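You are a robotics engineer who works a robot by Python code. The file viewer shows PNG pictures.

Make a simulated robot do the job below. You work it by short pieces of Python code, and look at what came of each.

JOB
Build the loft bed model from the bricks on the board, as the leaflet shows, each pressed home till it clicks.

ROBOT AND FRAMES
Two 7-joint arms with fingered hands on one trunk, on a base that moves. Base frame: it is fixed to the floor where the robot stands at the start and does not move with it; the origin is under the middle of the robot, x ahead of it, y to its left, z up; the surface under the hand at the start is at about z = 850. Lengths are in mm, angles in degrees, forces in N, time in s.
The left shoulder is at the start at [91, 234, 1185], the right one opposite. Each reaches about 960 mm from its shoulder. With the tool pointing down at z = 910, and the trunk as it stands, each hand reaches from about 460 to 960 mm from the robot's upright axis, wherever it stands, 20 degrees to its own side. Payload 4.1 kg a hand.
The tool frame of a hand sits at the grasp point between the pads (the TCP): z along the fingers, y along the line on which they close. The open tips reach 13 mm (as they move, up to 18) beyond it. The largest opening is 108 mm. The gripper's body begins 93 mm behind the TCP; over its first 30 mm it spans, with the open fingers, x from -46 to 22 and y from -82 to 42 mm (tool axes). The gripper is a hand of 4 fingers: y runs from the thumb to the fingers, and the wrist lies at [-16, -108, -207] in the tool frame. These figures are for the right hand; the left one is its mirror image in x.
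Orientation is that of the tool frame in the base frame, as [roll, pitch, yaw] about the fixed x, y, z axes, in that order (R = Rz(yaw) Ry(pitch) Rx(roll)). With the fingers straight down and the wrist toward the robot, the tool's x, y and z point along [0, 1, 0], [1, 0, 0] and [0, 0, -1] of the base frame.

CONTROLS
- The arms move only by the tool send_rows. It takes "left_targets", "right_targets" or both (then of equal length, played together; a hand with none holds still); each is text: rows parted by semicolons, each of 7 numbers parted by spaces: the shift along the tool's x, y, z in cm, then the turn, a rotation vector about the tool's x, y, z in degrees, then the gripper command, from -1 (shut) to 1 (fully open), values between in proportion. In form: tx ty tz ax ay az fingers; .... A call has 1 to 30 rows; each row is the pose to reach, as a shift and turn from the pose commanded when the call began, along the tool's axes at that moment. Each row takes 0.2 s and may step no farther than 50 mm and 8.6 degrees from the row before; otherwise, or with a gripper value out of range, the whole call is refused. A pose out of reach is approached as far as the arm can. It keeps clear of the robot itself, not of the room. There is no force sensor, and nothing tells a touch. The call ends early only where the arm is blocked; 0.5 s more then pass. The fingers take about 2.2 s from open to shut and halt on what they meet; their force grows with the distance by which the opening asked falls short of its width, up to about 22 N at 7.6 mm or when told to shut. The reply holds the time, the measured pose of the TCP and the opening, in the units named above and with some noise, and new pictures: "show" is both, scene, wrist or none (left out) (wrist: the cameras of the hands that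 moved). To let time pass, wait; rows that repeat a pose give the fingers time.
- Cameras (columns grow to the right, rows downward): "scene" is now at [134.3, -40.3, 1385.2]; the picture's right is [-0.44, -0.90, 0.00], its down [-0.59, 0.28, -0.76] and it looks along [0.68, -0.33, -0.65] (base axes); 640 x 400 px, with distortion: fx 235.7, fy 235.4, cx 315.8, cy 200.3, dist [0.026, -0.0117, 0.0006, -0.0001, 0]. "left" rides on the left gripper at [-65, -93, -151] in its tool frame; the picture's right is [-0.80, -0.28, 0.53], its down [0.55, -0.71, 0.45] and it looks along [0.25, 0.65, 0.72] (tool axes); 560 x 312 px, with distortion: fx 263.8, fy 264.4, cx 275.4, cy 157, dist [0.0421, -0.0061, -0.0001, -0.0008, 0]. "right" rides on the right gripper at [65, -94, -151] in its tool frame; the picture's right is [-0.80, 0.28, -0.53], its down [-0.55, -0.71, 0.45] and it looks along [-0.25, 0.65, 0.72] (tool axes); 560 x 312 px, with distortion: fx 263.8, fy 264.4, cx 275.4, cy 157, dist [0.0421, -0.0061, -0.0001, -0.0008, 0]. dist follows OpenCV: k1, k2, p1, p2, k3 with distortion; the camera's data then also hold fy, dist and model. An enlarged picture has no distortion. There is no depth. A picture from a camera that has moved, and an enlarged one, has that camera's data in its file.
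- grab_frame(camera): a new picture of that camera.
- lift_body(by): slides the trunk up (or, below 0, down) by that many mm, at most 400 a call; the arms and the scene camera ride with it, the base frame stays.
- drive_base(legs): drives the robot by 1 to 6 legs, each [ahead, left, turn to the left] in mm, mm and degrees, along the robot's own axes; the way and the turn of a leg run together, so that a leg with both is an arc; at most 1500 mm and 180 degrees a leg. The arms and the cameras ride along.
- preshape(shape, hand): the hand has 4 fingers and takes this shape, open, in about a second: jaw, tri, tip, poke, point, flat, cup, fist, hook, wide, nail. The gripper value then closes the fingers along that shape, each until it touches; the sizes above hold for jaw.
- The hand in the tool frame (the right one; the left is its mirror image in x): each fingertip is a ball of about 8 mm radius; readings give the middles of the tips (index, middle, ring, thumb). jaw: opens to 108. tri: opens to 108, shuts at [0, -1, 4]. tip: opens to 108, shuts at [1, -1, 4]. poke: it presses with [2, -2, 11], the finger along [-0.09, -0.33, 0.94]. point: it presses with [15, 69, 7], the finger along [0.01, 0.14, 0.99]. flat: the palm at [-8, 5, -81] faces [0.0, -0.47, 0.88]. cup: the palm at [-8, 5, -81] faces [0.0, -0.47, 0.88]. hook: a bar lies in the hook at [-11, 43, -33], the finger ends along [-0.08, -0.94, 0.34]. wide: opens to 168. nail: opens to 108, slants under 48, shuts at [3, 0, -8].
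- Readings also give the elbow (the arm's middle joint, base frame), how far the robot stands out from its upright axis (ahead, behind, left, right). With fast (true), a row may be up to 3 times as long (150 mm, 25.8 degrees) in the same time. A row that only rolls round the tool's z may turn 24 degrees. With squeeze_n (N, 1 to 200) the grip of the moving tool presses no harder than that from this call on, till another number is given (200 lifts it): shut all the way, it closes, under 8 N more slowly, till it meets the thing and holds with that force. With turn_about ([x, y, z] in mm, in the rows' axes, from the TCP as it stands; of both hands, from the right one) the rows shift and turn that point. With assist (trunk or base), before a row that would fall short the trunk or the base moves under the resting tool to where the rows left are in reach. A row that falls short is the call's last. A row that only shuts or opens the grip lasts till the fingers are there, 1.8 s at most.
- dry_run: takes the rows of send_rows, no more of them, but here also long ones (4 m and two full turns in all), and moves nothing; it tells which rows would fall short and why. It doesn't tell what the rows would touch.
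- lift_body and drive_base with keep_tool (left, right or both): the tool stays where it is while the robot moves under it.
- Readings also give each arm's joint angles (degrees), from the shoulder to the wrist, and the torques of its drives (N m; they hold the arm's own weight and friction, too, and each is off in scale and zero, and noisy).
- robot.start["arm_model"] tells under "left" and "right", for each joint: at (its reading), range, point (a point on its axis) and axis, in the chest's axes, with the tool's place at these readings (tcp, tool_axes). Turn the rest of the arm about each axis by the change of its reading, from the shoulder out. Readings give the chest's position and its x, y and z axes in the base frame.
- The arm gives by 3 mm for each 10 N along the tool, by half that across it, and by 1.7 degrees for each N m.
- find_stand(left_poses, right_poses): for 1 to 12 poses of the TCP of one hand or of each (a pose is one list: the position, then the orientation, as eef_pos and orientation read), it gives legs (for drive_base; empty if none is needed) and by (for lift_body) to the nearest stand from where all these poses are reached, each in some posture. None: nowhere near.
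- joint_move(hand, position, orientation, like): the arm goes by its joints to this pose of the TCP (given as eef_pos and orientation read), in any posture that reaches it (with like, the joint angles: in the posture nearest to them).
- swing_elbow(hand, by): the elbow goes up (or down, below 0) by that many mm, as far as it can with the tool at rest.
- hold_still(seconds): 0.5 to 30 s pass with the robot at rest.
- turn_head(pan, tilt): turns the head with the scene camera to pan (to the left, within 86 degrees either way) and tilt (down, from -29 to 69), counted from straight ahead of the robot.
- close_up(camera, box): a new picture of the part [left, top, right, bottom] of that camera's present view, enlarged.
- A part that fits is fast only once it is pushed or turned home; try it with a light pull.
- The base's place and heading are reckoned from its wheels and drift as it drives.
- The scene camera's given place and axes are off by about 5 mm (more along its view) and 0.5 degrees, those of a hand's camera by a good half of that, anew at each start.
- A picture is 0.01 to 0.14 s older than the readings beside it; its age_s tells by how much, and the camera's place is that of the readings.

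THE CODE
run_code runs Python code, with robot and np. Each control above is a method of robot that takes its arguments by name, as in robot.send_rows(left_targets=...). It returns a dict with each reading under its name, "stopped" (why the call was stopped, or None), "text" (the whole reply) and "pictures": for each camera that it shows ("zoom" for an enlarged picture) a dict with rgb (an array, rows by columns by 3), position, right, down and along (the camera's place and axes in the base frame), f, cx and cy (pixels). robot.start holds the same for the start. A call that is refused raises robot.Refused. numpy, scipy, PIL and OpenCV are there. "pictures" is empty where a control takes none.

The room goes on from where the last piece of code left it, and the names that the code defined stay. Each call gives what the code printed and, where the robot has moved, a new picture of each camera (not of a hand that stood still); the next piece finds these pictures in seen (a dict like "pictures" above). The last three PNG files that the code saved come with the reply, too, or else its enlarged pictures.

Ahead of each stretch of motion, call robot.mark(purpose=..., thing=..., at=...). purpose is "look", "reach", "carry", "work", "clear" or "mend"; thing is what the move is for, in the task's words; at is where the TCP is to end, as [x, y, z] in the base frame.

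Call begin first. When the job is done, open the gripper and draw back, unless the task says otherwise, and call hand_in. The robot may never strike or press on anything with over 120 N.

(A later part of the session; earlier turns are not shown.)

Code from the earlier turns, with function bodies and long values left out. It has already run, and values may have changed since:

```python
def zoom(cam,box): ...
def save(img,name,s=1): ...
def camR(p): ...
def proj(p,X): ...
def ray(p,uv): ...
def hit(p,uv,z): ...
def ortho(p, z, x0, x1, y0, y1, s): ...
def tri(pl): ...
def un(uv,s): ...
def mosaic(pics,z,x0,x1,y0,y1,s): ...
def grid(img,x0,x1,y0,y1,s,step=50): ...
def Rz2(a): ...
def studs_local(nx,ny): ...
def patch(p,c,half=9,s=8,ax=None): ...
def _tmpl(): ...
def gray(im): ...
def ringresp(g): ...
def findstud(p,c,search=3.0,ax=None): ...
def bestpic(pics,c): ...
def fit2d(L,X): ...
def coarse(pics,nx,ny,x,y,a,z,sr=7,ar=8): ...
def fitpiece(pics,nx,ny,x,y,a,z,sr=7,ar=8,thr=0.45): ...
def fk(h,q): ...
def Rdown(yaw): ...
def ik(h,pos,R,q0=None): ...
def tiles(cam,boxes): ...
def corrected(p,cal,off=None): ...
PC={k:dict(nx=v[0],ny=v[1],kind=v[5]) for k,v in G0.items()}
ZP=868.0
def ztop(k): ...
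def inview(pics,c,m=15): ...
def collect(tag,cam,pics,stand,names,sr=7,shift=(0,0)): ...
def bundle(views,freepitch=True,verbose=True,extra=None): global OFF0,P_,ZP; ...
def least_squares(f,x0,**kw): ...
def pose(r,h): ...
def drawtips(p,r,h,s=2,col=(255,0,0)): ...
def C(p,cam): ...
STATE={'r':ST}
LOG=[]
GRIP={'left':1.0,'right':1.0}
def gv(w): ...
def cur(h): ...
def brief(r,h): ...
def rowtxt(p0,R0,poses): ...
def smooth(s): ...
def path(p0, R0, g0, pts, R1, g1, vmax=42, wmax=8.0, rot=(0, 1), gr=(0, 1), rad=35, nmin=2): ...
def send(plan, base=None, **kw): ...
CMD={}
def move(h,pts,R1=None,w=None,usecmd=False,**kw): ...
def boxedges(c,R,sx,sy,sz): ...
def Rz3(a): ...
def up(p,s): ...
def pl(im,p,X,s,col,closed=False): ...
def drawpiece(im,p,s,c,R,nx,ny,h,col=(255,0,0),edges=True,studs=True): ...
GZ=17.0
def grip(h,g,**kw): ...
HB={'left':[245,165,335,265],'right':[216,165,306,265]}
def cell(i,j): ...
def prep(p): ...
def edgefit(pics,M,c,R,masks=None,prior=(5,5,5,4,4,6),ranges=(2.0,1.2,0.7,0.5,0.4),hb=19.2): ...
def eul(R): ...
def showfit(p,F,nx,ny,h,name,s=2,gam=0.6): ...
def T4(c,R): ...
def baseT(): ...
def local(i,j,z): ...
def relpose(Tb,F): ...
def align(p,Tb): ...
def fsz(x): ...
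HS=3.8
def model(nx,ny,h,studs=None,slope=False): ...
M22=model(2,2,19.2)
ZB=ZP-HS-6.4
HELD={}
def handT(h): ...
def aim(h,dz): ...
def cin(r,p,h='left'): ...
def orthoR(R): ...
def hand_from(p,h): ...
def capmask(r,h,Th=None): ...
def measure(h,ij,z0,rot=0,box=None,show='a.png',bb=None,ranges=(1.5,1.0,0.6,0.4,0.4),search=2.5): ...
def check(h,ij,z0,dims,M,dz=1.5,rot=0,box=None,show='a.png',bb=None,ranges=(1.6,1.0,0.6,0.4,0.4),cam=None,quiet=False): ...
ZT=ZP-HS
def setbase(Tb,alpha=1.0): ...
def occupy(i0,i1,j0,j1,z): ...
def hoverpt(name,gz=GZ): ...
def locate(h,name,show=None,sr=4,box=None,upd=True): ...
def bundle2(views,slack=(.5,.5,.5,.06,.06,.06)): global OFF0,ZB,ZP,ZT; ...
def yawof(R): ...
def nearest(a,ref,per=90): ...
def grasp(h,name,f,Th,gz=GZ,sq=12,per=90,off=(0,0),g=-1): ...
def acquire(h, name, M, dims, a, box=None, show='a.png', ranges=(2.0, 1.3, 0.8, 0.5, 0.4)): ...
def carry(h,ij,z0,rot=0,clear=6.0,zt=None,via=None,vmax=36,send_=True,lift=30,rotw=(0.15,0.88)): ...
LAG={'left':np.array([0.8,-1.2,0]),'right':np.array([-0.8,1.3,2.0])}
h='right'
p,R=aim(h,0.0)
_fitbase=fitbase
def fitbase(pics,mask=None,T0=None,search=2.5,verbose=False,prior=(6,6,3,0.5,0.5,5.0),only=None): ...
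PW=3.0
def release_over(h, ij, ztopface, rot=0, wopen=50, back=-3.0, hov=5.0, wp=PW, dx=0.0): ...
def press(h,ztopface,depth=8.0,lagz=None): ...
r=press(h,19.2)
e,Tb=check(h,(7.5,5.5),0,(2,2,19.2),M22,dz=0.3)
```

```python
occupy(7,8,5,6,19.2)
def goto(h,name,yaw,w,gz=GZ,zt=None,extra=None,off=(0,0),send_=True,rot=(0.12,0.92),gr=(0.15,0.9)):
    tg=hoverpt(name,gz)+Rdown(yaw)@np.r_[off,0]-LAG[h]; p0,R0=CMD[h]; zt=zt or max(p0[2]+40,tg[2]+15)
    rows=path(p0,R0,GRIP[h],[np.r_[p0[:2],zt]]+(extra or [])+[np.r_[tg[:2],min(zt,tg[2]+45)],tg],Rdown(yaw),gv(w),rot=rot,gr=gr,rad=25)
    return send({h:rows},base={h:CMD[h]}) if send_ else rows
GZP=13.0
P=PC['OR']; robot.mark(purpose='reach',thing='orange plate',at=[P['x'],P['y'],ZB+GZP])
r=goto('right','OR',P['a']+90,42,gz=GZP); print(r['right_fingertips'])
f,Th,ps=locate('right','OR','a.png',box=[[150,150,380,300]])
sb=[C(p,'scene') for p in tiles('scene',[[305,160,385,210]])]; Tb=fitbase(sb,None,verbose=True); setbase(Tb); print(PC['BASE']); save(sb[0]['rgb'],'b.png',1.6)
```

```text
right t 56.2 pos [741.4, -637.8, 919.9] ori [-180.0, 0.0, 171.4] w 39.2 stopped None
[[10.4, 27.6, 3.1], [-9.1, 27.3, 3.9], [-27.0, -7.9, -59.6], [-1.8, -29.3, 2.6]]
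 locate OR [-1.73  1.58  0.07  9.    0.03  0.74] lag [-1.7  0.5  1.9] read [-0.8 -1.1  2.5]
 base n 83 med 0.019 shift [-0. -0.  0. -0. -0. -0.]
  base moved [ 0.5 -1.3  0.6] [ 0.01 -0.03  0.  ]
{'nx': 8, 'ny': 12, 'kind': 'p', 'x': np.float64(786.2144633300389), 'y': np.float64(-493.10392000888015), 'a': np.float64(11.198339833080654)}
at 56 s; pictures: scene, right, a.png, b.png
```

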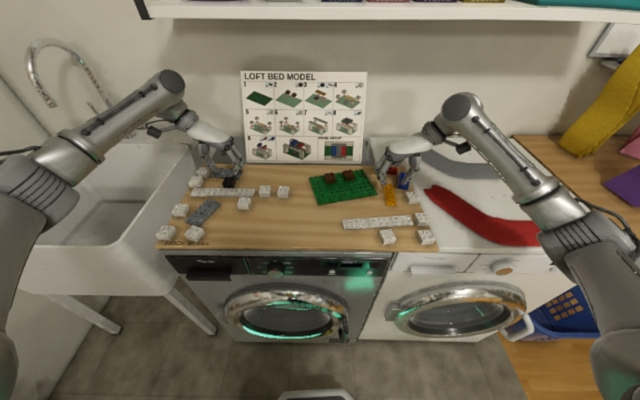

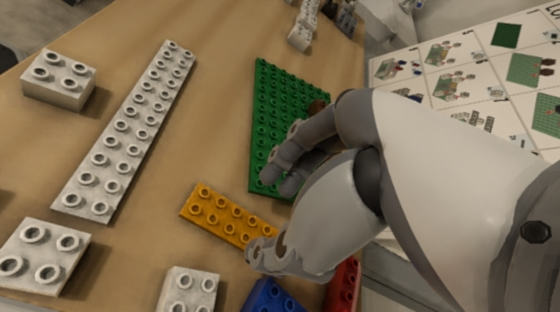

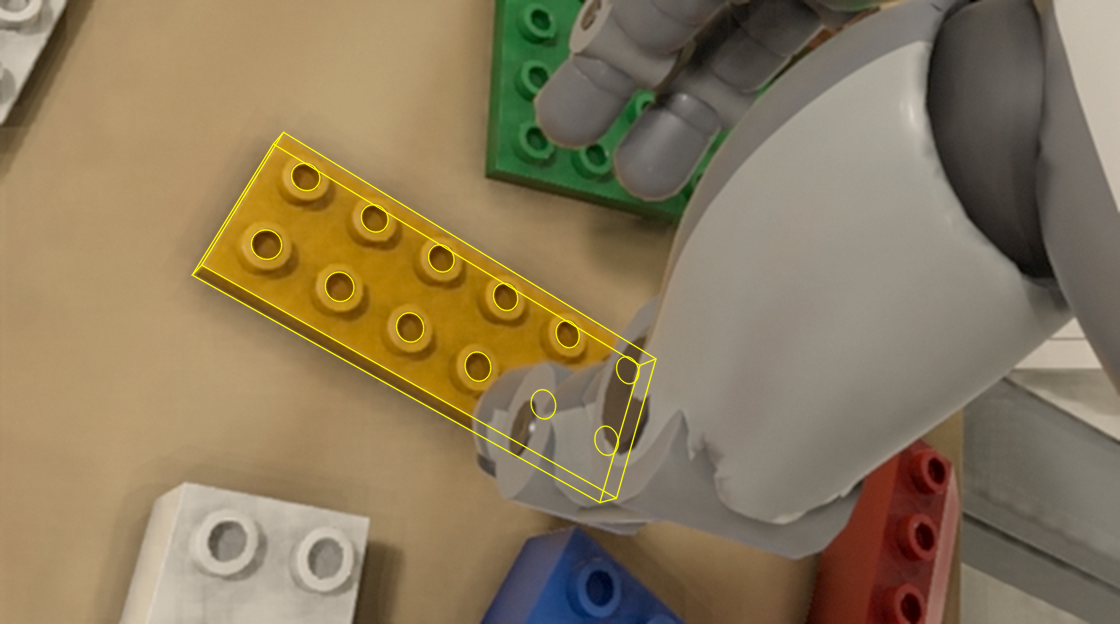

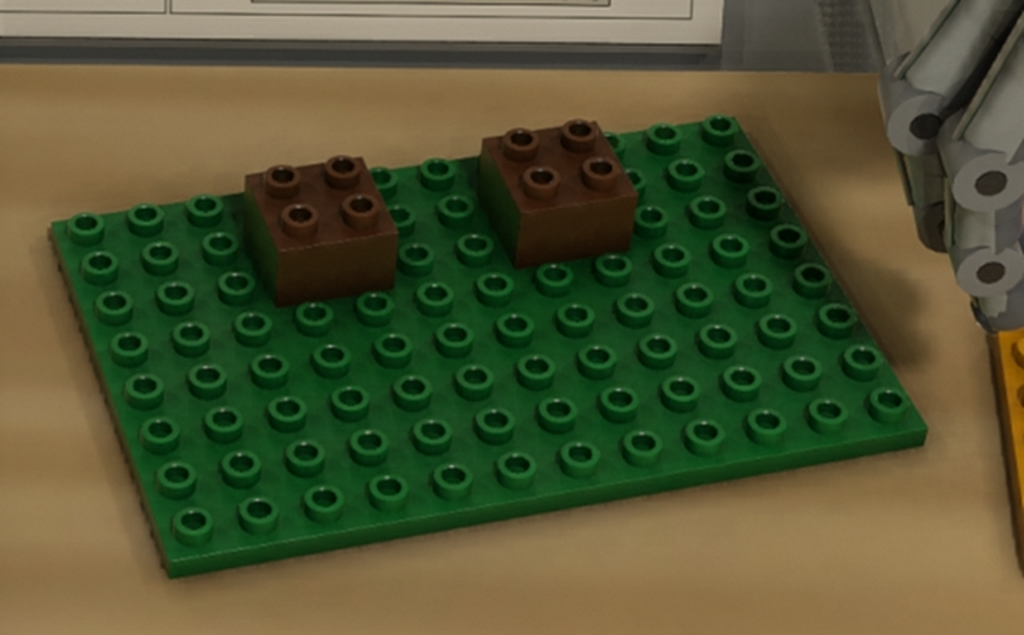

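```python
h='right'; M62=model(6,2,6.4)
mk=capmask(STATE['r'],h,Th); F=edgefit(ps,M62,[f['x'],f['y'],ZB],Rz3(f['a']),[mk],ranges=(1.0,0.6,0.4),hb=6.4); print(F['c'],eul(F['R']),F['inl'],F['n'],ZB)
dz=F['c'][2]-ZB; f2=dict(f,x=F['c'][0],y=F['c'][1])
r=grasp(h,'OR',f2,Th,gz=12.8+dz,sq=6)
PB={'right':[[170,140,350,280]],'left':[[200,140,380,280]]}
F,Th=acquire(h,'OR',M62,(6,2,6.4),f['a'],box=PB[h])
```

```text
[ 740.42 -633.31  859.79] [-0.92 -0.82 -8.89] 391 413 861.3637505774058
right t 58.1 pos [739.8, -633.9, 875.7] ori [-179.9, -0.4, 171.4] w 26.4 stopped None
[[9.8, 20.7, 4.7], [-9.5, 21.9, 3.7], [-27.0, -7.9, -59.6], [-0.2, -21.2, 2.8]]
 gripped: z -0.71 tilt [ 0.  -1.5 -0.1] inhand [-0.3  1.2 15.5] inl 287 / 313 lag [0.  2.  5.4]
at 58 s; pictures: scene, right, a.png
```

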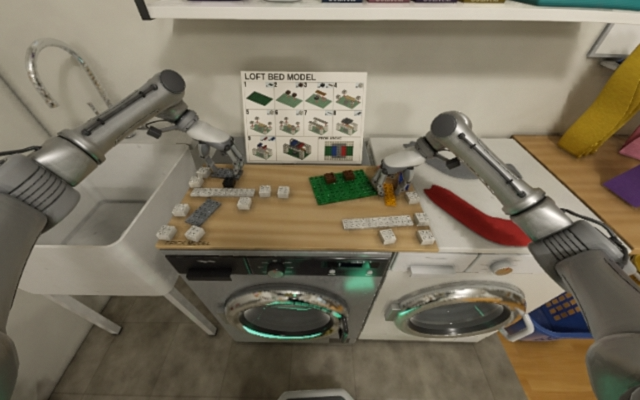

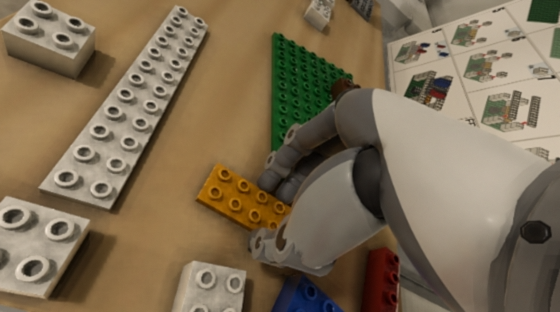

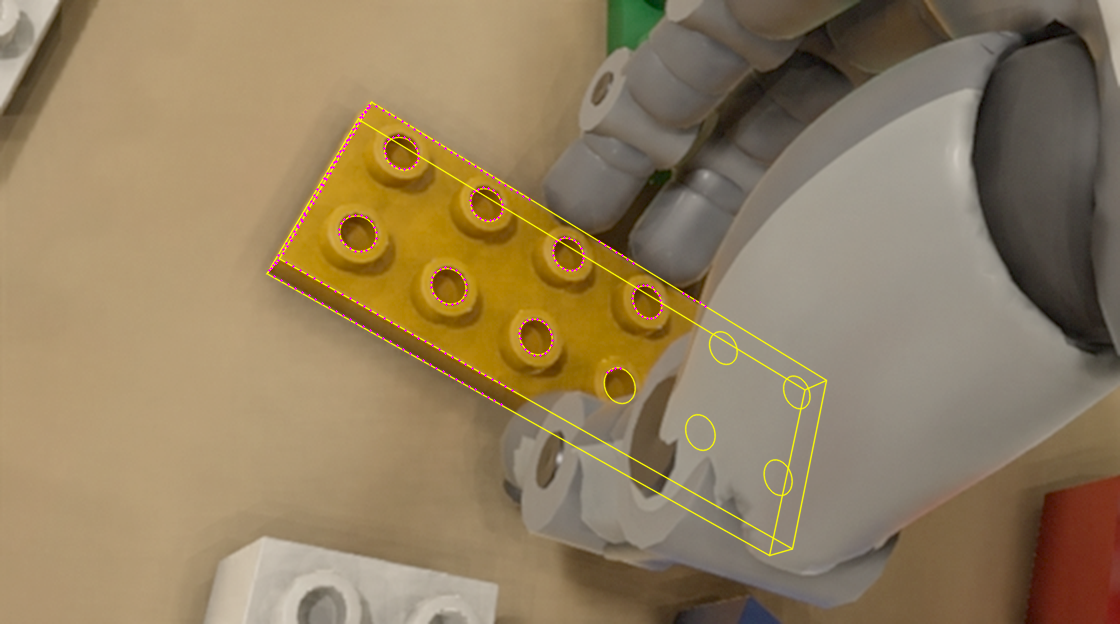

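```python
c=zoom('scene',[368,180,412,208]); cc=C(c,'scene'); im=drawtips(cc,STATE['r'],'right'); save(im,'a.png'); save(up(cc,2),'b.png')
b=zoom('right',[235,150,310,215]); bc=C(b,'right'); rr=dict(STATE['r']); Th=hand_from(b,'right'); rr['right_eef_pos']=Th[:3,3]; rr['right_orientation']=eul(Th[:3,:3]); save(drawtips(bc,rr,'right'),'c.png')
print(LOG[-2]['right_joint torques'],LOG[-1]['right_joint torques'])
```

```text
[24.06, 10.12, 8.52, 5.16, -0.32, 0.64, 0.09] [19.34, 8.82, 6.07, 3.92, -0.58, 0.22, -0.08]
at 58 s; pictures: a.png, b.png, c.png
```

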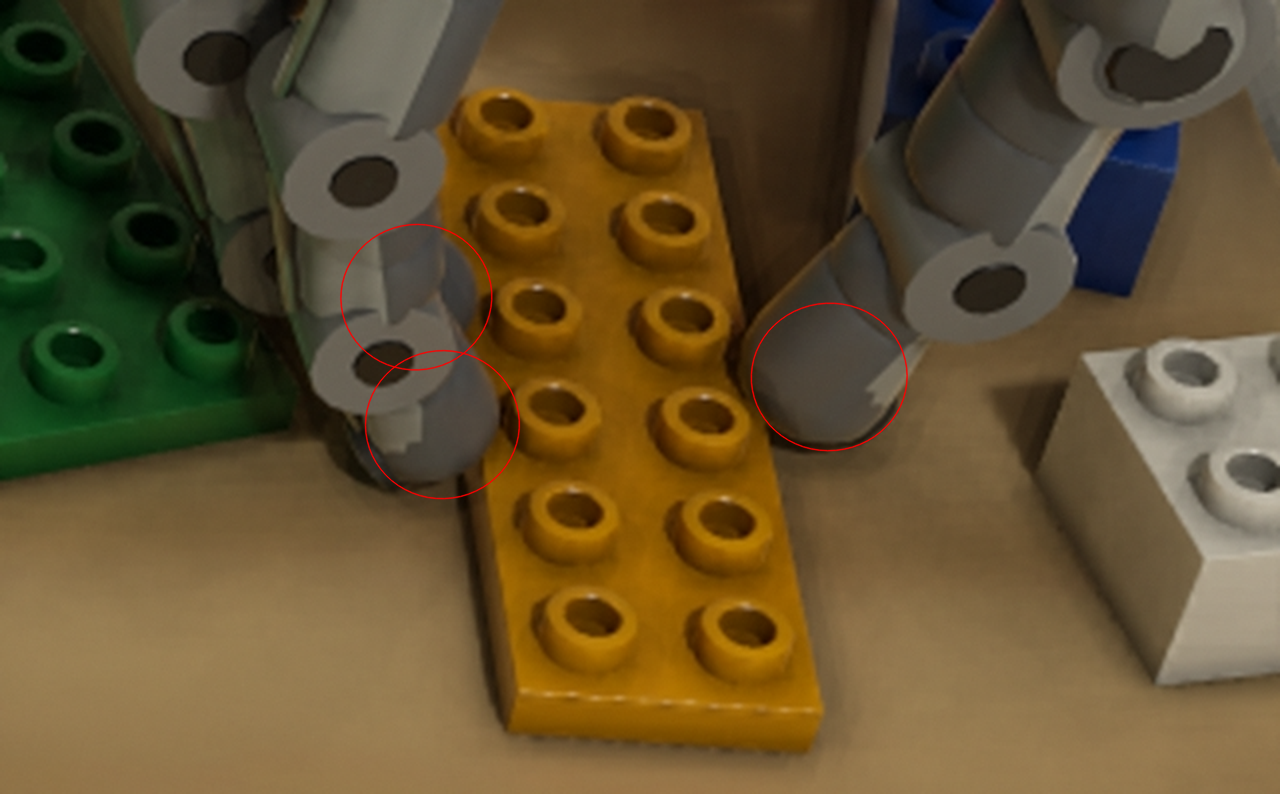

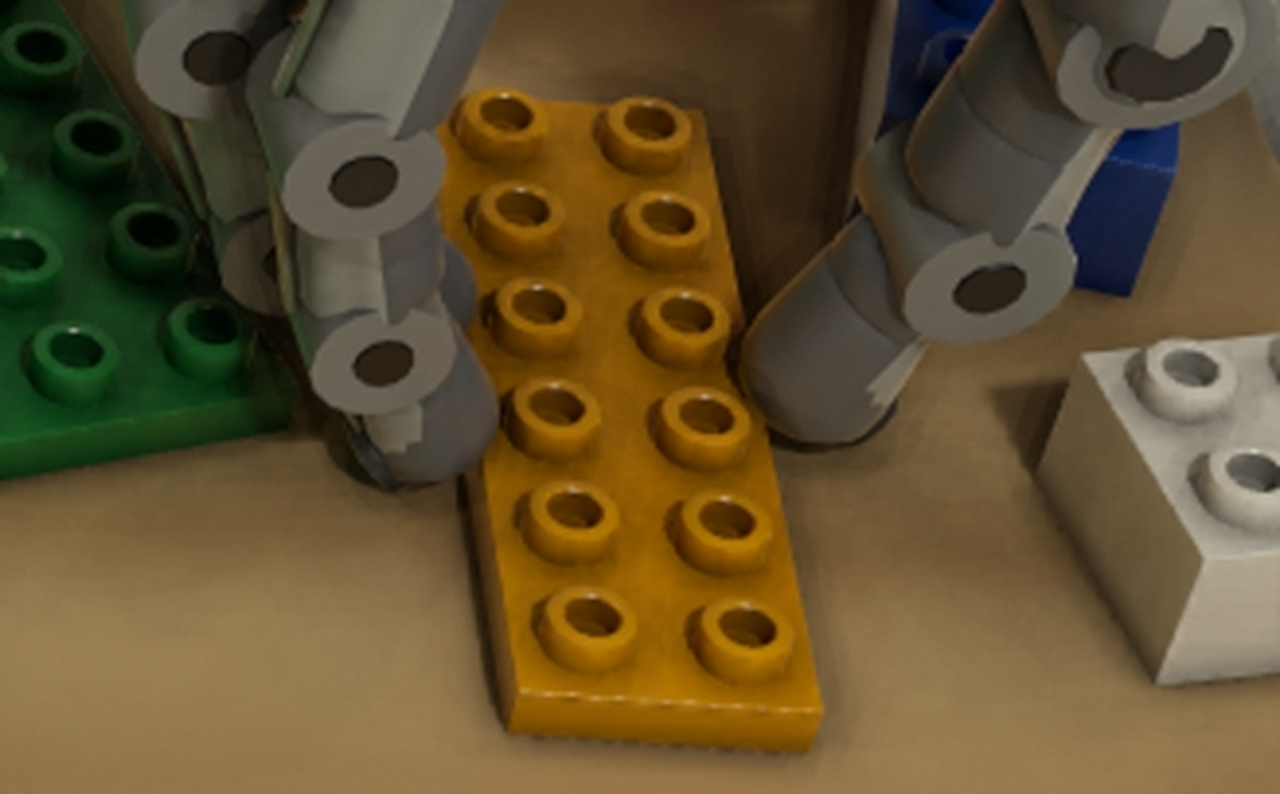

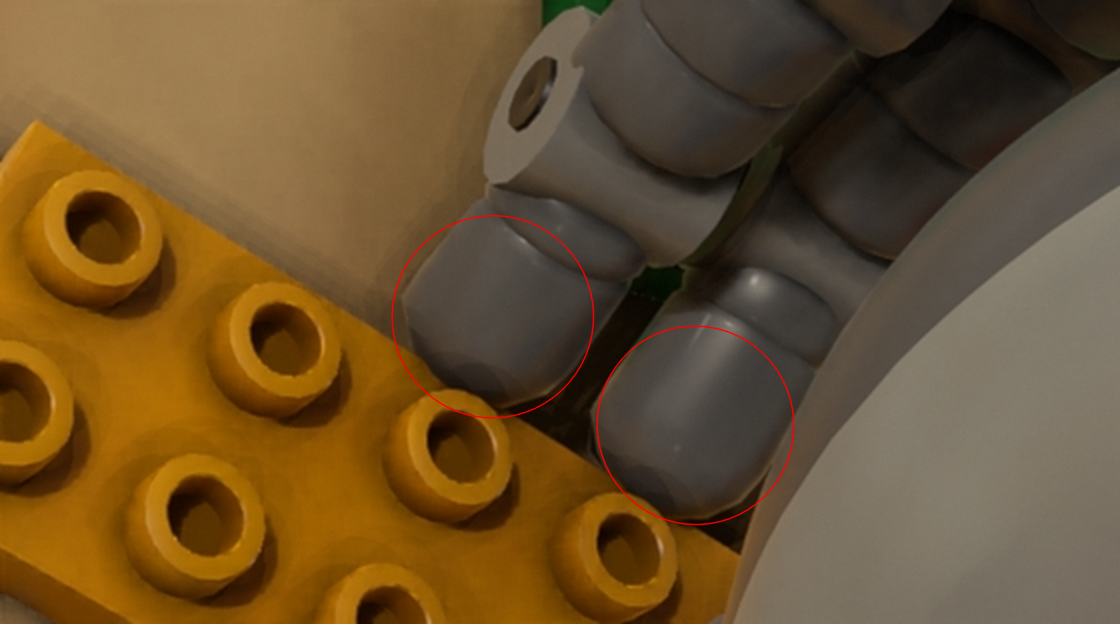

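```python
xy=cell(5.5,5.5); robot.mark(purpose='carry',thing='orange plate',at=[xy[0],xy[1],ZT+19.2+16])
p0,R0=CMD[h]; r=move(h,[p0+[0,0,14]],usecmd=True,vmax=6); print(r['right_fingertips'])
def track(h,box=None,show='a.png',ranges=(2.0,1.3,0.8,0.5,0.4),T=None):
    H=HELD[h]; ps=[C(zoom(h,b),h) for b in (box or [HB[h]])]; Th=hand_from(ps[0],h); mk=capmask(STATE['r'],h,Th)
    T0=Th@H['T'] if T is None else T; F=edgefit(ps,H['M'],T0[:3,3],T0[:3,:3],[mk]*len(ps),ranges=ranges,hb=H['dims'][2]); Tn=np.linalg.inv(Th)@T4(F['c'],F['R'])
    print(' over board',round(F['c'][2]-ZB,2),'eul',eul(F['R']).round(1),'inhand',Tn[:3,3].round(1),'inl',F['inl'],'/',F['n'],'lag',(Th[:3,3]-CMD[h][0]).round(1)); H['T']=Tn
    if show: showfit(ps[0],F,*H['dims'],show)
    return F
F=track(h,PB[h])
c=zoom('scene',[368,175,412,205]); save(c['rgb'],'b.png',1.6)
```

```text
right t 59.6 pos [740.8, -634.1, 886.1] ori [180.0, -0.5, 171.4] w 0.5 stopped None
[[9.0, 2.9, 3.7], [-9.4, 7.7, 3.7], [-27.2, -6.8, -59.2], [1.6, -11.6, 2.7]]
 over board 11.82 eul [-13.8  -3.2  -7.6] inhand [-0.8 -2.  13.9] inl 73 / 113 lag [-0.2 -0.1  2.4]
at 60 s; pictures: scene, right, a.png, b.png
```

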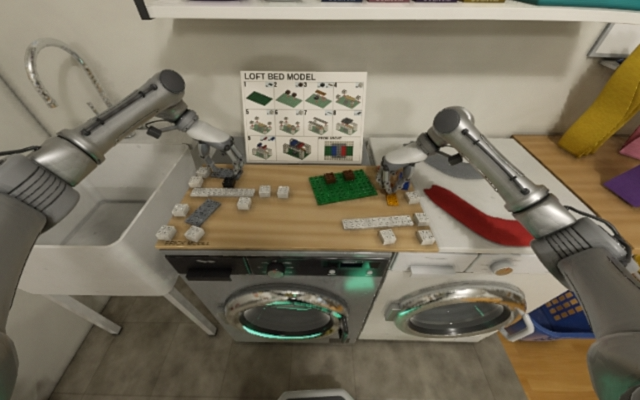

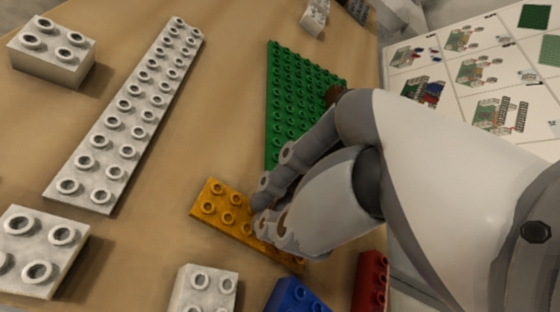

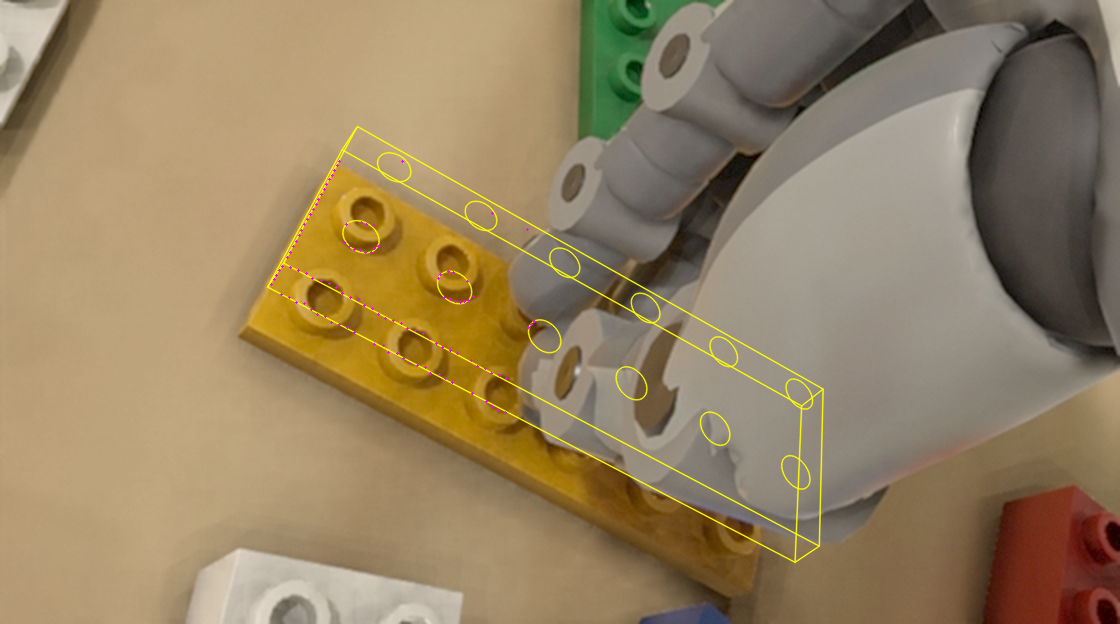

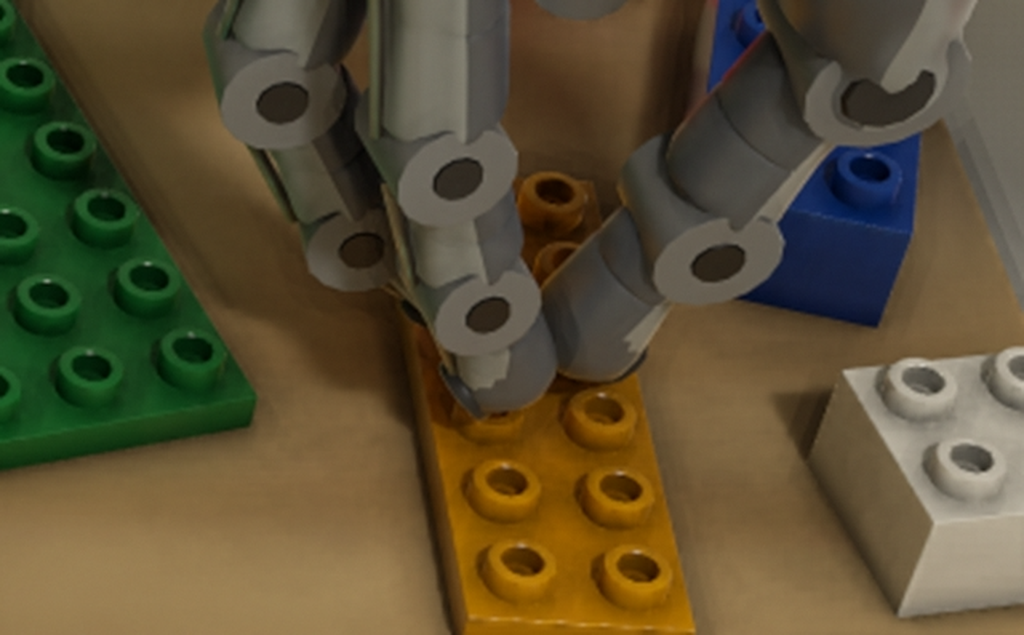

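```python
P=PC['OR']; robot.mark(purpose='mend',thing='orange plate',at=[P['x'],P['y'],ZB+4])
p0,R0=CMD[h]; r=move(h,[np.r_[p0[:2],910]],usecmd=True,vmax=14,w=20)
r=robot.preshape(shape='nail',hand=h); STATE['r']=r; GRIP[h]=1.0; print(r['right_fingertips'],r['right_grip_width'],r['right_eef_pos'])
r=grip(h,gv(44)); print(r['right_fingertips'])
c=zoom('scene',[368,165,418,205]); cc=C(c,'scene'); save(drawtips(cc,r,h),'b.png')
f,Th,ps=locate('right','OR','a.png',box=[[150,150,380,300]])
```

```text
right t 60.5 pos [740.6, -633.8, 911.8] ori [180.0, -0.4, 171.4] w 16.1 stopped None
[[1.2, 61.3, 2.7], [-9.7, -2.9, -49.8], [-27.6, -7.8, -59.0], [-6.4, -59.5, 2.1]] 101.1 [740.5, -633.8, 911.6]
right t 63.5 pos [740.5, -633.8, 911.6] ori [180.0, -0.5, 171.4] w 43.7 stopped None
[[1.3, 26.0, -7.7], [-10.2, -3.6, -51.8], [-27.6, -7.8, -59.0], [-1.2, -30.7, -8.3]]
 locate OR [ 0.99 -5.06  1.29  8.    0.04  0.73] lag [-0.7  0.5  2. ] read [-1.6 -0.   1.6]
at 64 s; pictures: scene, right, b.png, a.png
```

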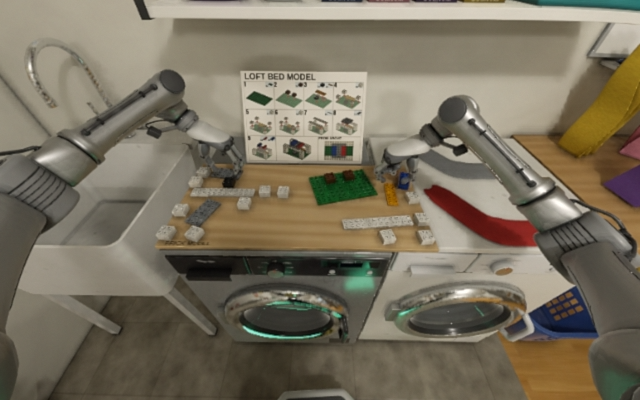

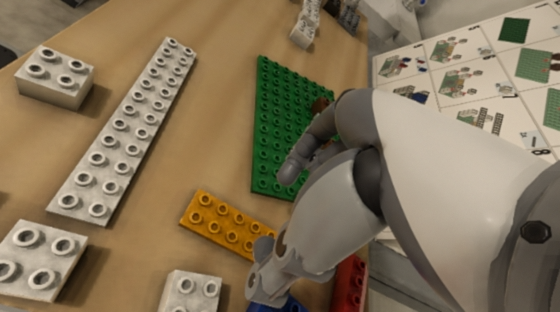

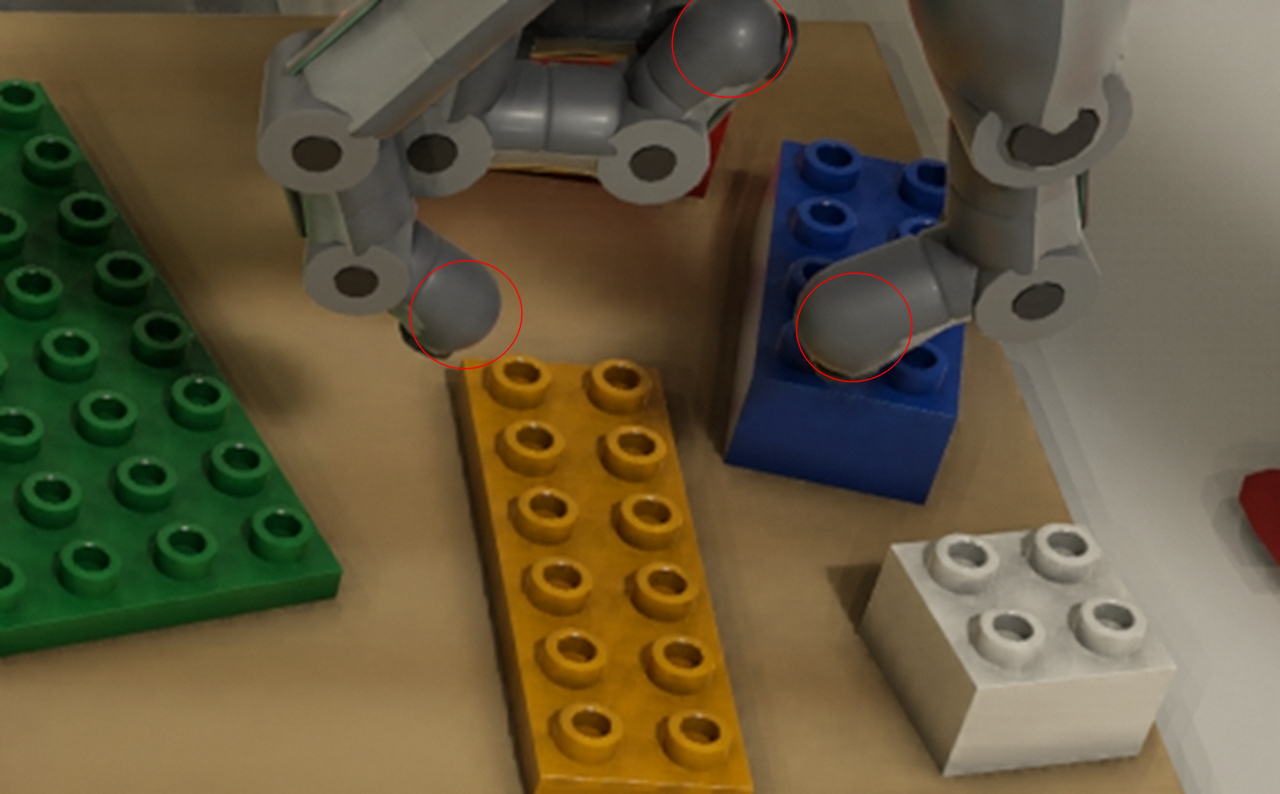

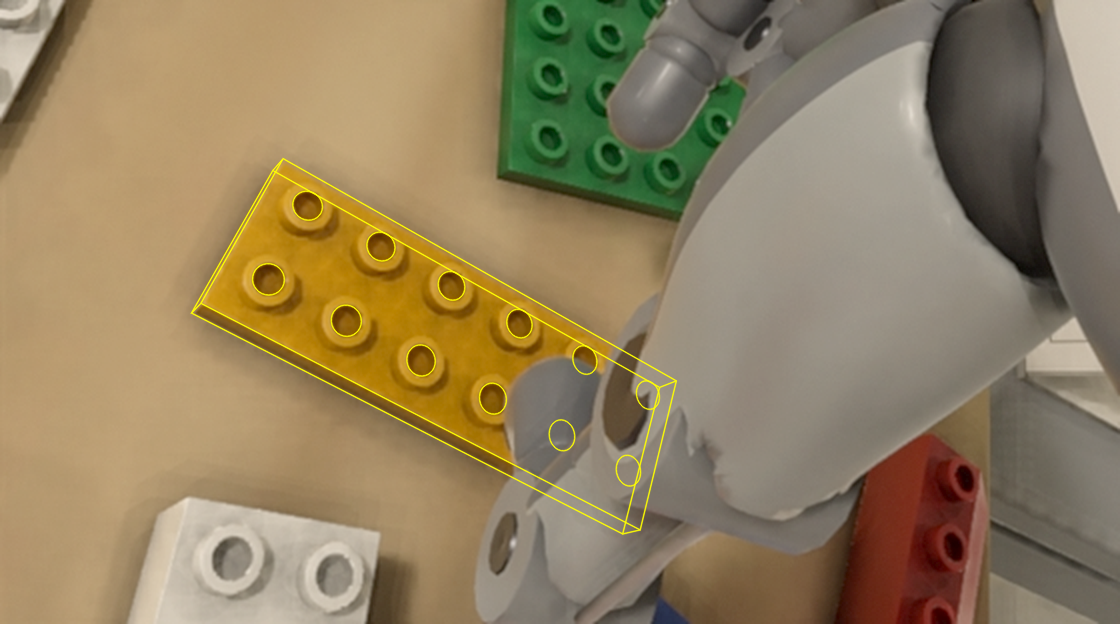

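```python
PC['OR'].update(x=f['x'],y=f['y'],a=f['a'])
X,res=tri([(cc,un((1037,300),2)),(ps[0],un((505,543),2))]); print(np.linalg.inv(Th)@np.r_[X,1],res)
Ti=np.linalg.inv(Th)
def onplane(p,uv,xt):
    o=(Ti@np.r_[p['position'],1])[:3]; d=Ti[:3,:3]@ray(p,uv)[0]; return o+d*(xt-o[0])/d[0]
for nm,uv,xt in [('thumb hub',(1037,300),8),('thumb disc bottom',(1030,340),8),('thumb disc out',(1099,285),8),('idx hub',(355,283),10),('idx disc bottom',(355,314),10),('idx disc out',(304,278),10),('idx pip',(316,155),10),('idx nail',(440,357),4),('idx front',(500,305),1.3),('th nail',(850,378),2),('th front',(800,325),-1),('mid dip',(652,162),0),('mid dip bottom',(652,203),0),('mid pip',(432,153),0)]:
    print(nm,onplane(cc,un(uv,2),xt))
nb=[C(zoom('right',b),'right') for b in ([140,250,240,312],[225,270,330,312])]
g=fitpiece(nb,2,2,PC['W9']['x'],PC['W9']['y'],PC['W9']['a'],ZP+12.8,sr=4,ar=3); print({k:v for k,v in g.items() if k!='obs'} if g else None, PC['W9'],PC['BLUE'],PC['OR'])
def corners(P): return np.array([[i*P['nx']*8,j*P['ny']*8] for i,j in((-1,-1),(1,-1),(1,1),(-1,1))])@Rz2(P['a']).T+[P['x'],P['y']]
O=PC['OR']
for k in('W9','BLUE','BASE'): print(k,(corners(PC[k])-[O['x'],O['y']])@Rz2(O['a']))
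```

```text
[  5.45 -53.37 -20.     1.  ] [0.1 0.1]
thumb hub [  8.   -52.4  -21.96]
thumb disc bottom [  8.   -53.53 -14.5 ]
thumb disc out [  8.   -60.09 -25.45]
idx hub [ 10.    44.14 -18.22]
idx disc bottom [ 10.    43.06 -12.41]
idx disc out [ 10.    51.55 -18.51]
idx pip [ 10.    53.9  -41.05]
idx nail [ 4.   27.79 -0.37]
idx front [ 1.3  20.46 -8.89]
th nail [  2.   -32.56  -0.08]
th front [ -1.   -23.95  -7.08]
mid dip [  0.    4.4 -36.1]
mid dip bottom [  0.     2.7  -28.69]
mid pip [  0.    35.48 -35.13]
{'x': np.float64(716.372067043424), 'y': np.float64(-694.6062247274632), 'a': np.float64(5.8796022117182805), 'z': np.float64(884.3637505774057), 'n': 2, 'rms': np.float64(0.03469297041123267), 'nx': 2, 'ny': 2, 'sc': np.float64(0.705354243516922)} {'nx': 2, 'ny': 2, 'kind': 'b', 'x': np.float64(717.6424426391611), 'y': np.float64(-695.8564241163809), 'a': np.float64(5.949978927740827)} {'nx': 4, 'ny': 2, 'kind': 'b', 'x': np.float64(795.3118205780213), 'y': np.float64(-695.034251279201), 'a': np.float64(-20.94682835895239)} {'nx': 6, 'ny': 2, 'kind': 'p', 'x': np.float64(741.4077937426327), 'y': np.float64(-638.369173143092), 'a': np.float64(-7.207832762052209)}
W9 [[-28.3  -79.24]
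 [  2.86 -71.95]
 [ -4.43 -40.79]
 [-35.59 -48.08]]
BLUE [[ 25.7  -57.4 ]
 [ 87.87 -72.6 ]
 [ 95.47 -41.51]
 [ 33.3  -26.31]]
BASE [[ -4.19  38.44]
 [117.26  78.86]
 [ 56.64 261.04]
 [-64.81 220.62]]
at 64 s; pictures: 215_zoom.png, 216_zoom.png
```

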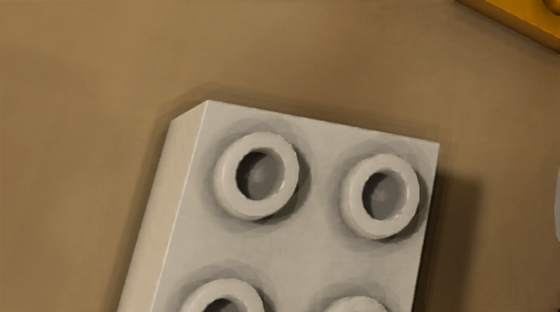

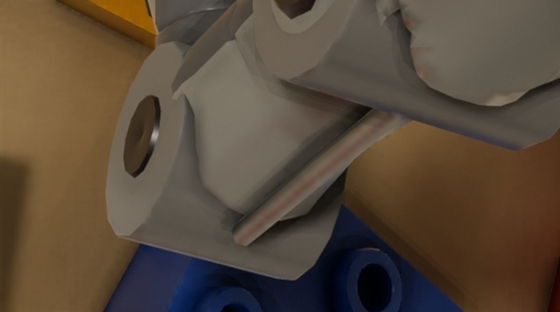

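```python
mk=capmask(STATE['r'],h,Th); F=edgefit(ps,M62,[f['x'],f['y'],ZB],Rz3(f['a']),[mk],ranges=(1.0,0.6,0.4),hb=6.4); print(F['c'],eul(F['R']),F['inl'],F['n'])
robot.mark(purpose='mend',thing='orange plate',at=[f['x']+8,f['y'],ZB+1])
r=grasp(h,'OR',f,Th,gz=0.5,sq=5,off=(-8.5,2.2))
def capmask(r,h,Th=None):
    t,R=pose(r,h) if Th is None else (Th[:3,3],Th[:3,:3]); tips=np.array(r[h+'_fingertips']); sx=1 if h=='left' else -1
    th=tips[3]
    if r[h+'_shape']=='nail' and r[h+'_grip_width']<60:
        j=th+[3*sx,-23,-12]; caps=[(th,j,9.5),(j,j+[0,0,-22],12.5),(j+[0,0,-22],np.array([5*sx,-55,-95]),18)]
        caps+=[(tips[0],tips[0]+[0,18,-10],8.5),(tips[0]+[0,18,-10],tips[0]+[0,27,-33],9)]
    else:
        caps=[(th,th+[0,-8,-14],9.5),(th+[0,-8,-14],th+[3*sx,-16,-45],12.5),(th+[3*sx,-16,-45],np.array([5*sx,-55,-95]),18)]
        for k in(0,1): caps.append((tips[k],tips[k]+[0,8,-14],8.5)); caps.append((tips[k]+[0,8,-14],tips[k]+[0,16,-40],9))
    sph=[(t+R@(a+(b-a)*u),rad) for a,b,rad in caps for u in np.linspace(0,1,6)]
    def m(p,W):
        o=p['position']; d=W-o; L=np.linalg.norm(d,axis=1); d=d/L[:,None]; out=np.zeros(len(W),bool)
        for c,rad in sph:
            s=np.clip(d@(c-o),0,L); out|=np.linalg.norm(o+d*s[:,None]-c,axis=1)<rad
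        return out
    return m
F,Th=acquire(h,'OR',M62,(6,2,6.4),f['a'],box=[[170,130,350,270]])
c=zoom('scene',[368,180,418,210]); save(c['rgb'],'b.png',1.8)
```

```text
[ 742.03 -638.12  859.9 ] [-1.01 -0.46 -7.43] 385 392
right t 65.5 pos [749.2, -635.9, 862.4] ori [179.9, 0.1, 172.8] w 34.5 stopped None
[[0.2, 24.6, -7.8], [-9.2, -3.8, -51.9], [-26.6, -8.5, -58.7], [0.3, -24.5, -8.5]]
 gripped: z 0.19 tilt [-0.6 -1.4  1.5] inhand [7.2 1.5 2.8] inl 306 / 359 lag [-0.4  2.5  4.6]
at 66 s; pictures: scene, right, a.png, b.png
```

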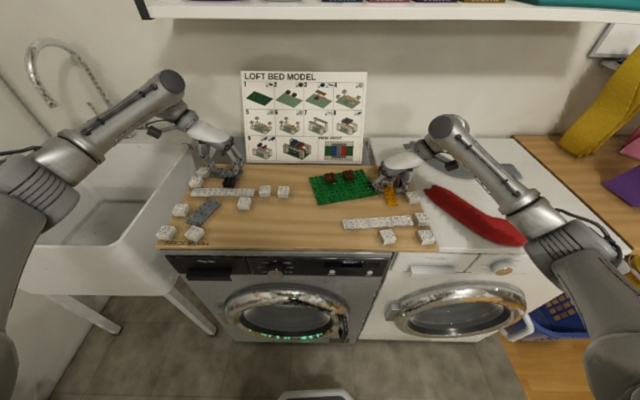

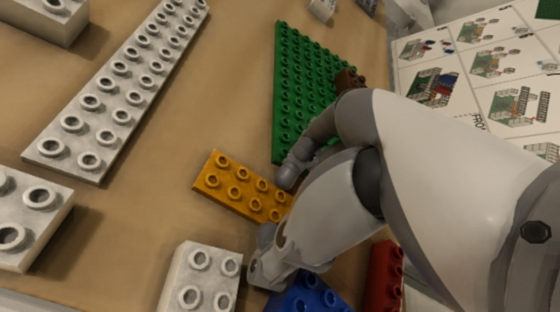

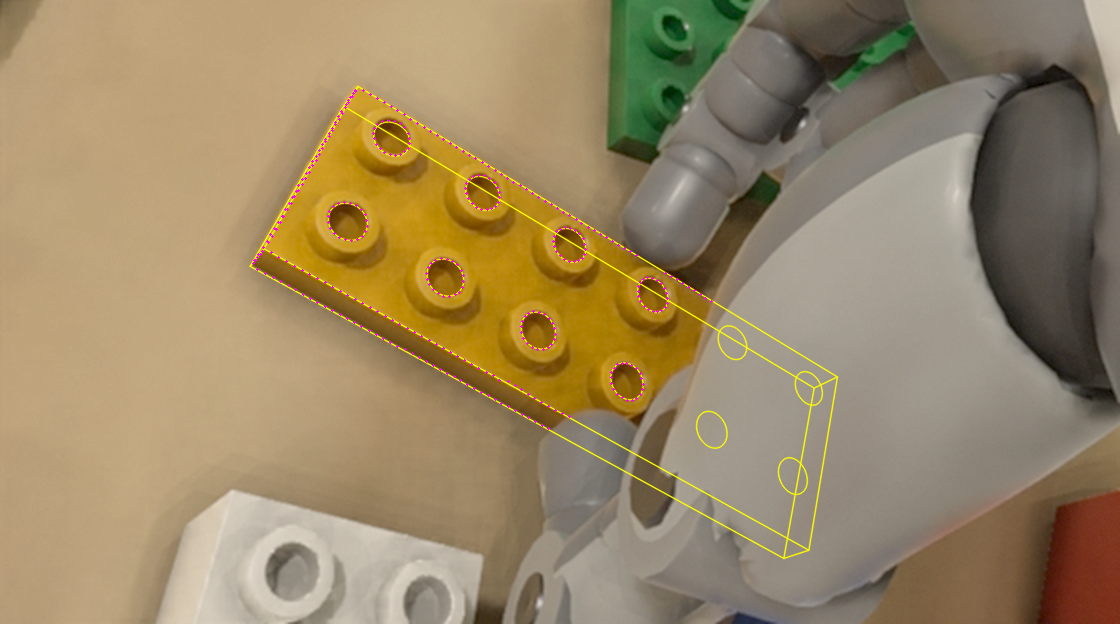

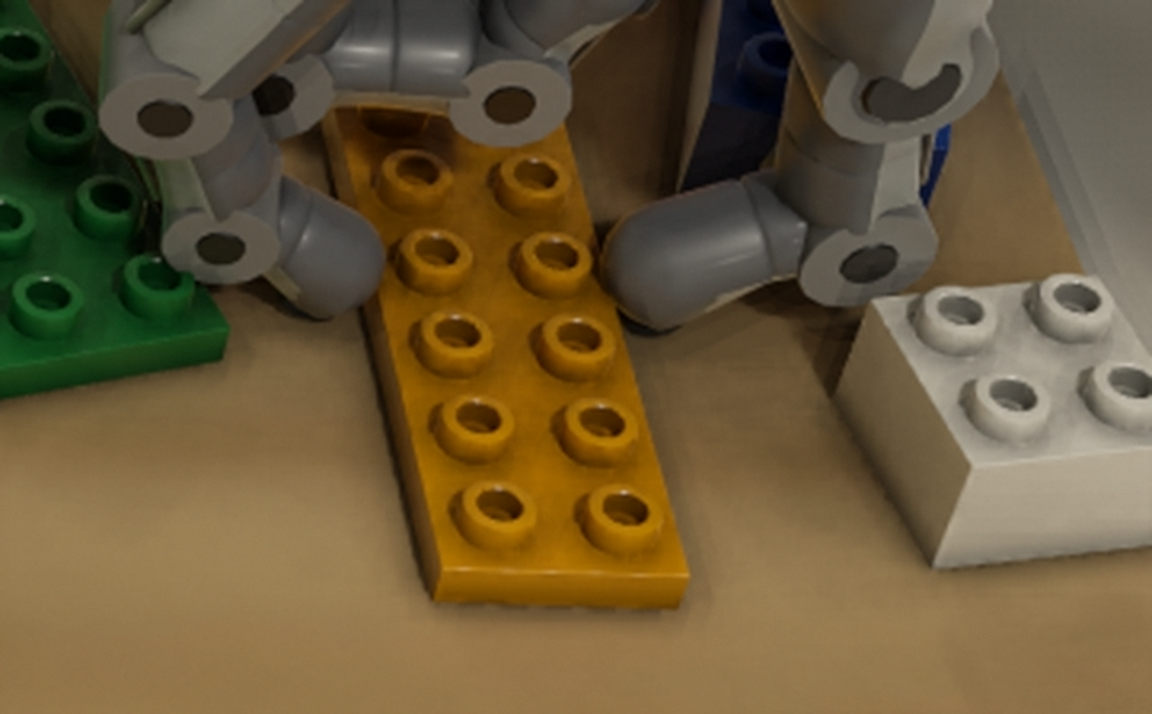

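```python
p0,R0=CMD[h]
rows=[(p0+[0,0,z],R0,-1) for z in (1.2,2.0,2.0,2.0,3.5,7,12,16)]
r=send({h:rows},base={h:CMD[h]}); print(r['right_fingertips'])
F=track(h,[[170,130,350,270]])
c=zoom('scene',[368,175,418,208]); save(c['rgb'],'b.png',1.8)
```

```text
right t 67.8 pos [750.1, -636.8, 876.4] ori [-180.0, 0.1, 172.9] w 1.4 stopped None
[[3.3, 9.2, -7.7], [-8.7, -4.2, -50.5], [-26.9, -8.4, -60.6], [2.4, -7.8, -8.9]]
 over board 15.34 eul [ 6.   3.3 -6.2] inhand [7.1 0.3 0.1] inl 73 / 125 lag [-1.7  1.2  0.9]
at 68 s; pictures: scene, right, a.png, b.png
```

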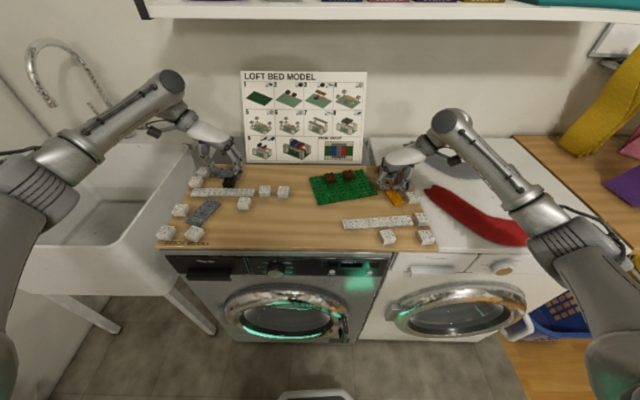

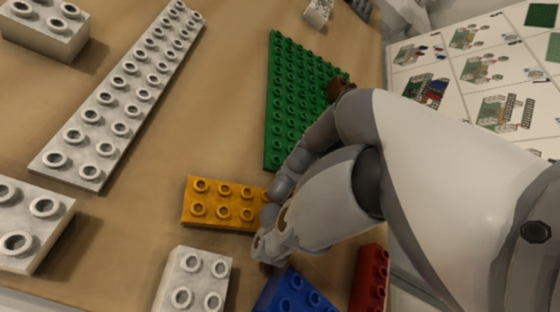

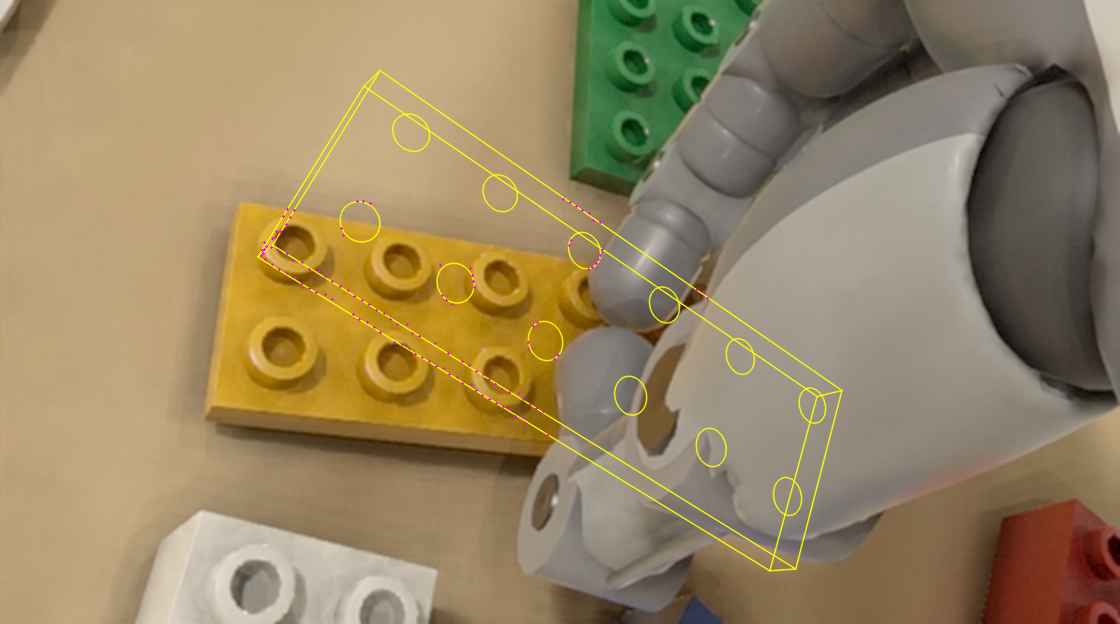

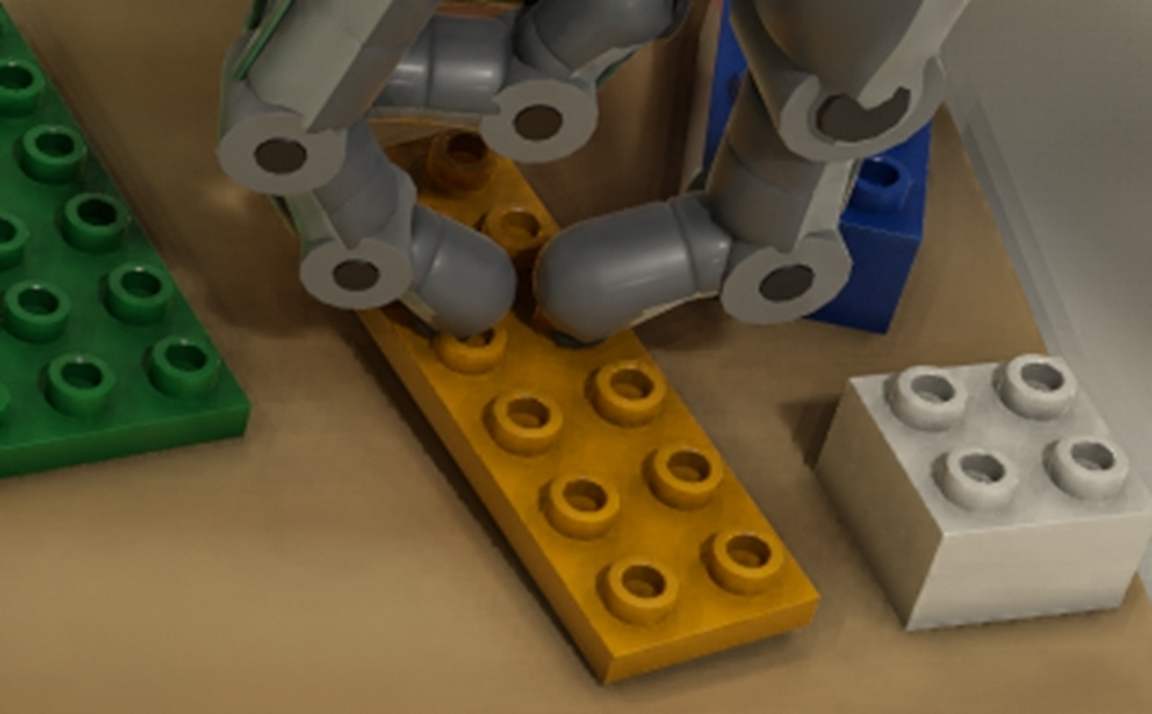

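```python
ps=[C(zoom('right',[165,150,340,280]),'right')]; Th=hand_from(ps[0],'right')
f=fitpiece(ps,6,2,741,-641,20,ZP,sr=7,ar=8); print({k:v for k,v in f.items() if k!='obs'})
sb=[C(p,'scene') for p in tiles('scene',[[305,160,385,210],[360,160,440,215]])]
g=fitpiece(sb,6,2,f['x'],f['y'],f['a'],ZP,sr=3,ar=2); print({k:v for k,v in g.items() if k!='obs'})
Tb=fitbase(sb,None,verbose=True)
for k in('W9','BLUE','RED'):
    P=PC[k]; g=fitpiece(sb,P['nx'],P['ny'],P['x'],P['y'],P['a'],ZP+12.8,sr=3,ar=3); print(k,None if g is None else np.round([g['x']-P['x'],g['y']-P['y'],g['a']-P['a'],g['n']],1))
PC['OR'].update(x=f['x'],y=f['y'],a=f['a']); O=PC['OR']
for k in('W9','BLUE','BASE','LP2'): print(k,((corners(PC[k])-[O['x'],O['y']])@Rz2(O['a'])).round(0).tolist())
c=zoom('scene',[378,180,406,198]); save((255*(c['rgb']/255.)**0.6).astype(np.uint8),'b.png',2)
c=zoom('right',[245,165,315,245]); save((255*(c['rgb']/255.)**0.6).astype(np.uint8),'a.png',2)
```

```text
{'x': np.float64(738.7027274920351), 'y': np.float64(-634.4376642037304), 'a': np.float64(16.541246016608966), 'z': np.float64(871.5637505774057), 'n': 6, 'rms': np.float64(0.7271190731654277), 'nx': 6, 'ny': 2, 'sc': np.float64(0.6752216915289561)}
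{'x': np.float64(742.4490527689316), 'y': np.float64(-639.1734460222294), 'a': np.float64(17.605564998764628), 'z': np.float64(871.5637505774057), 'n': 2, 'rms': np.float64(0.4709954354047228), 'nx': 6, 'ny': 2, 'sc': np.float64(0.6273953318595886)}
 base n 82 med 0.017 shift [-0.  0.  0.  0.  0.  0.]
  base moved [ 0.1 -0.   0.5] [ 0.01 -0.01 -0.01]
W9 [ 0.1 -0.3 -0.2  4. ]
BLUE None
RED None
W9 [[-56.0, -66.0], [-25.0, -72.0], [-19.0, -40.0], [-50.0, -34.0]]
BLUE [[2.0, -67.0], [53.0, -106.0], [72.0, -81.0], [21.0, -42.0]]
BASE [[13.0, 32.0], [141.0, 20.0], [158.0, 212.0], [31.0, 224.0]]
LP2 [[-124.0, 1.0], [-93.0, -7.0], [-46.0, 180.0], [-77.0, 187.0]]
at 68 s; pictures: b.png, a.png
```

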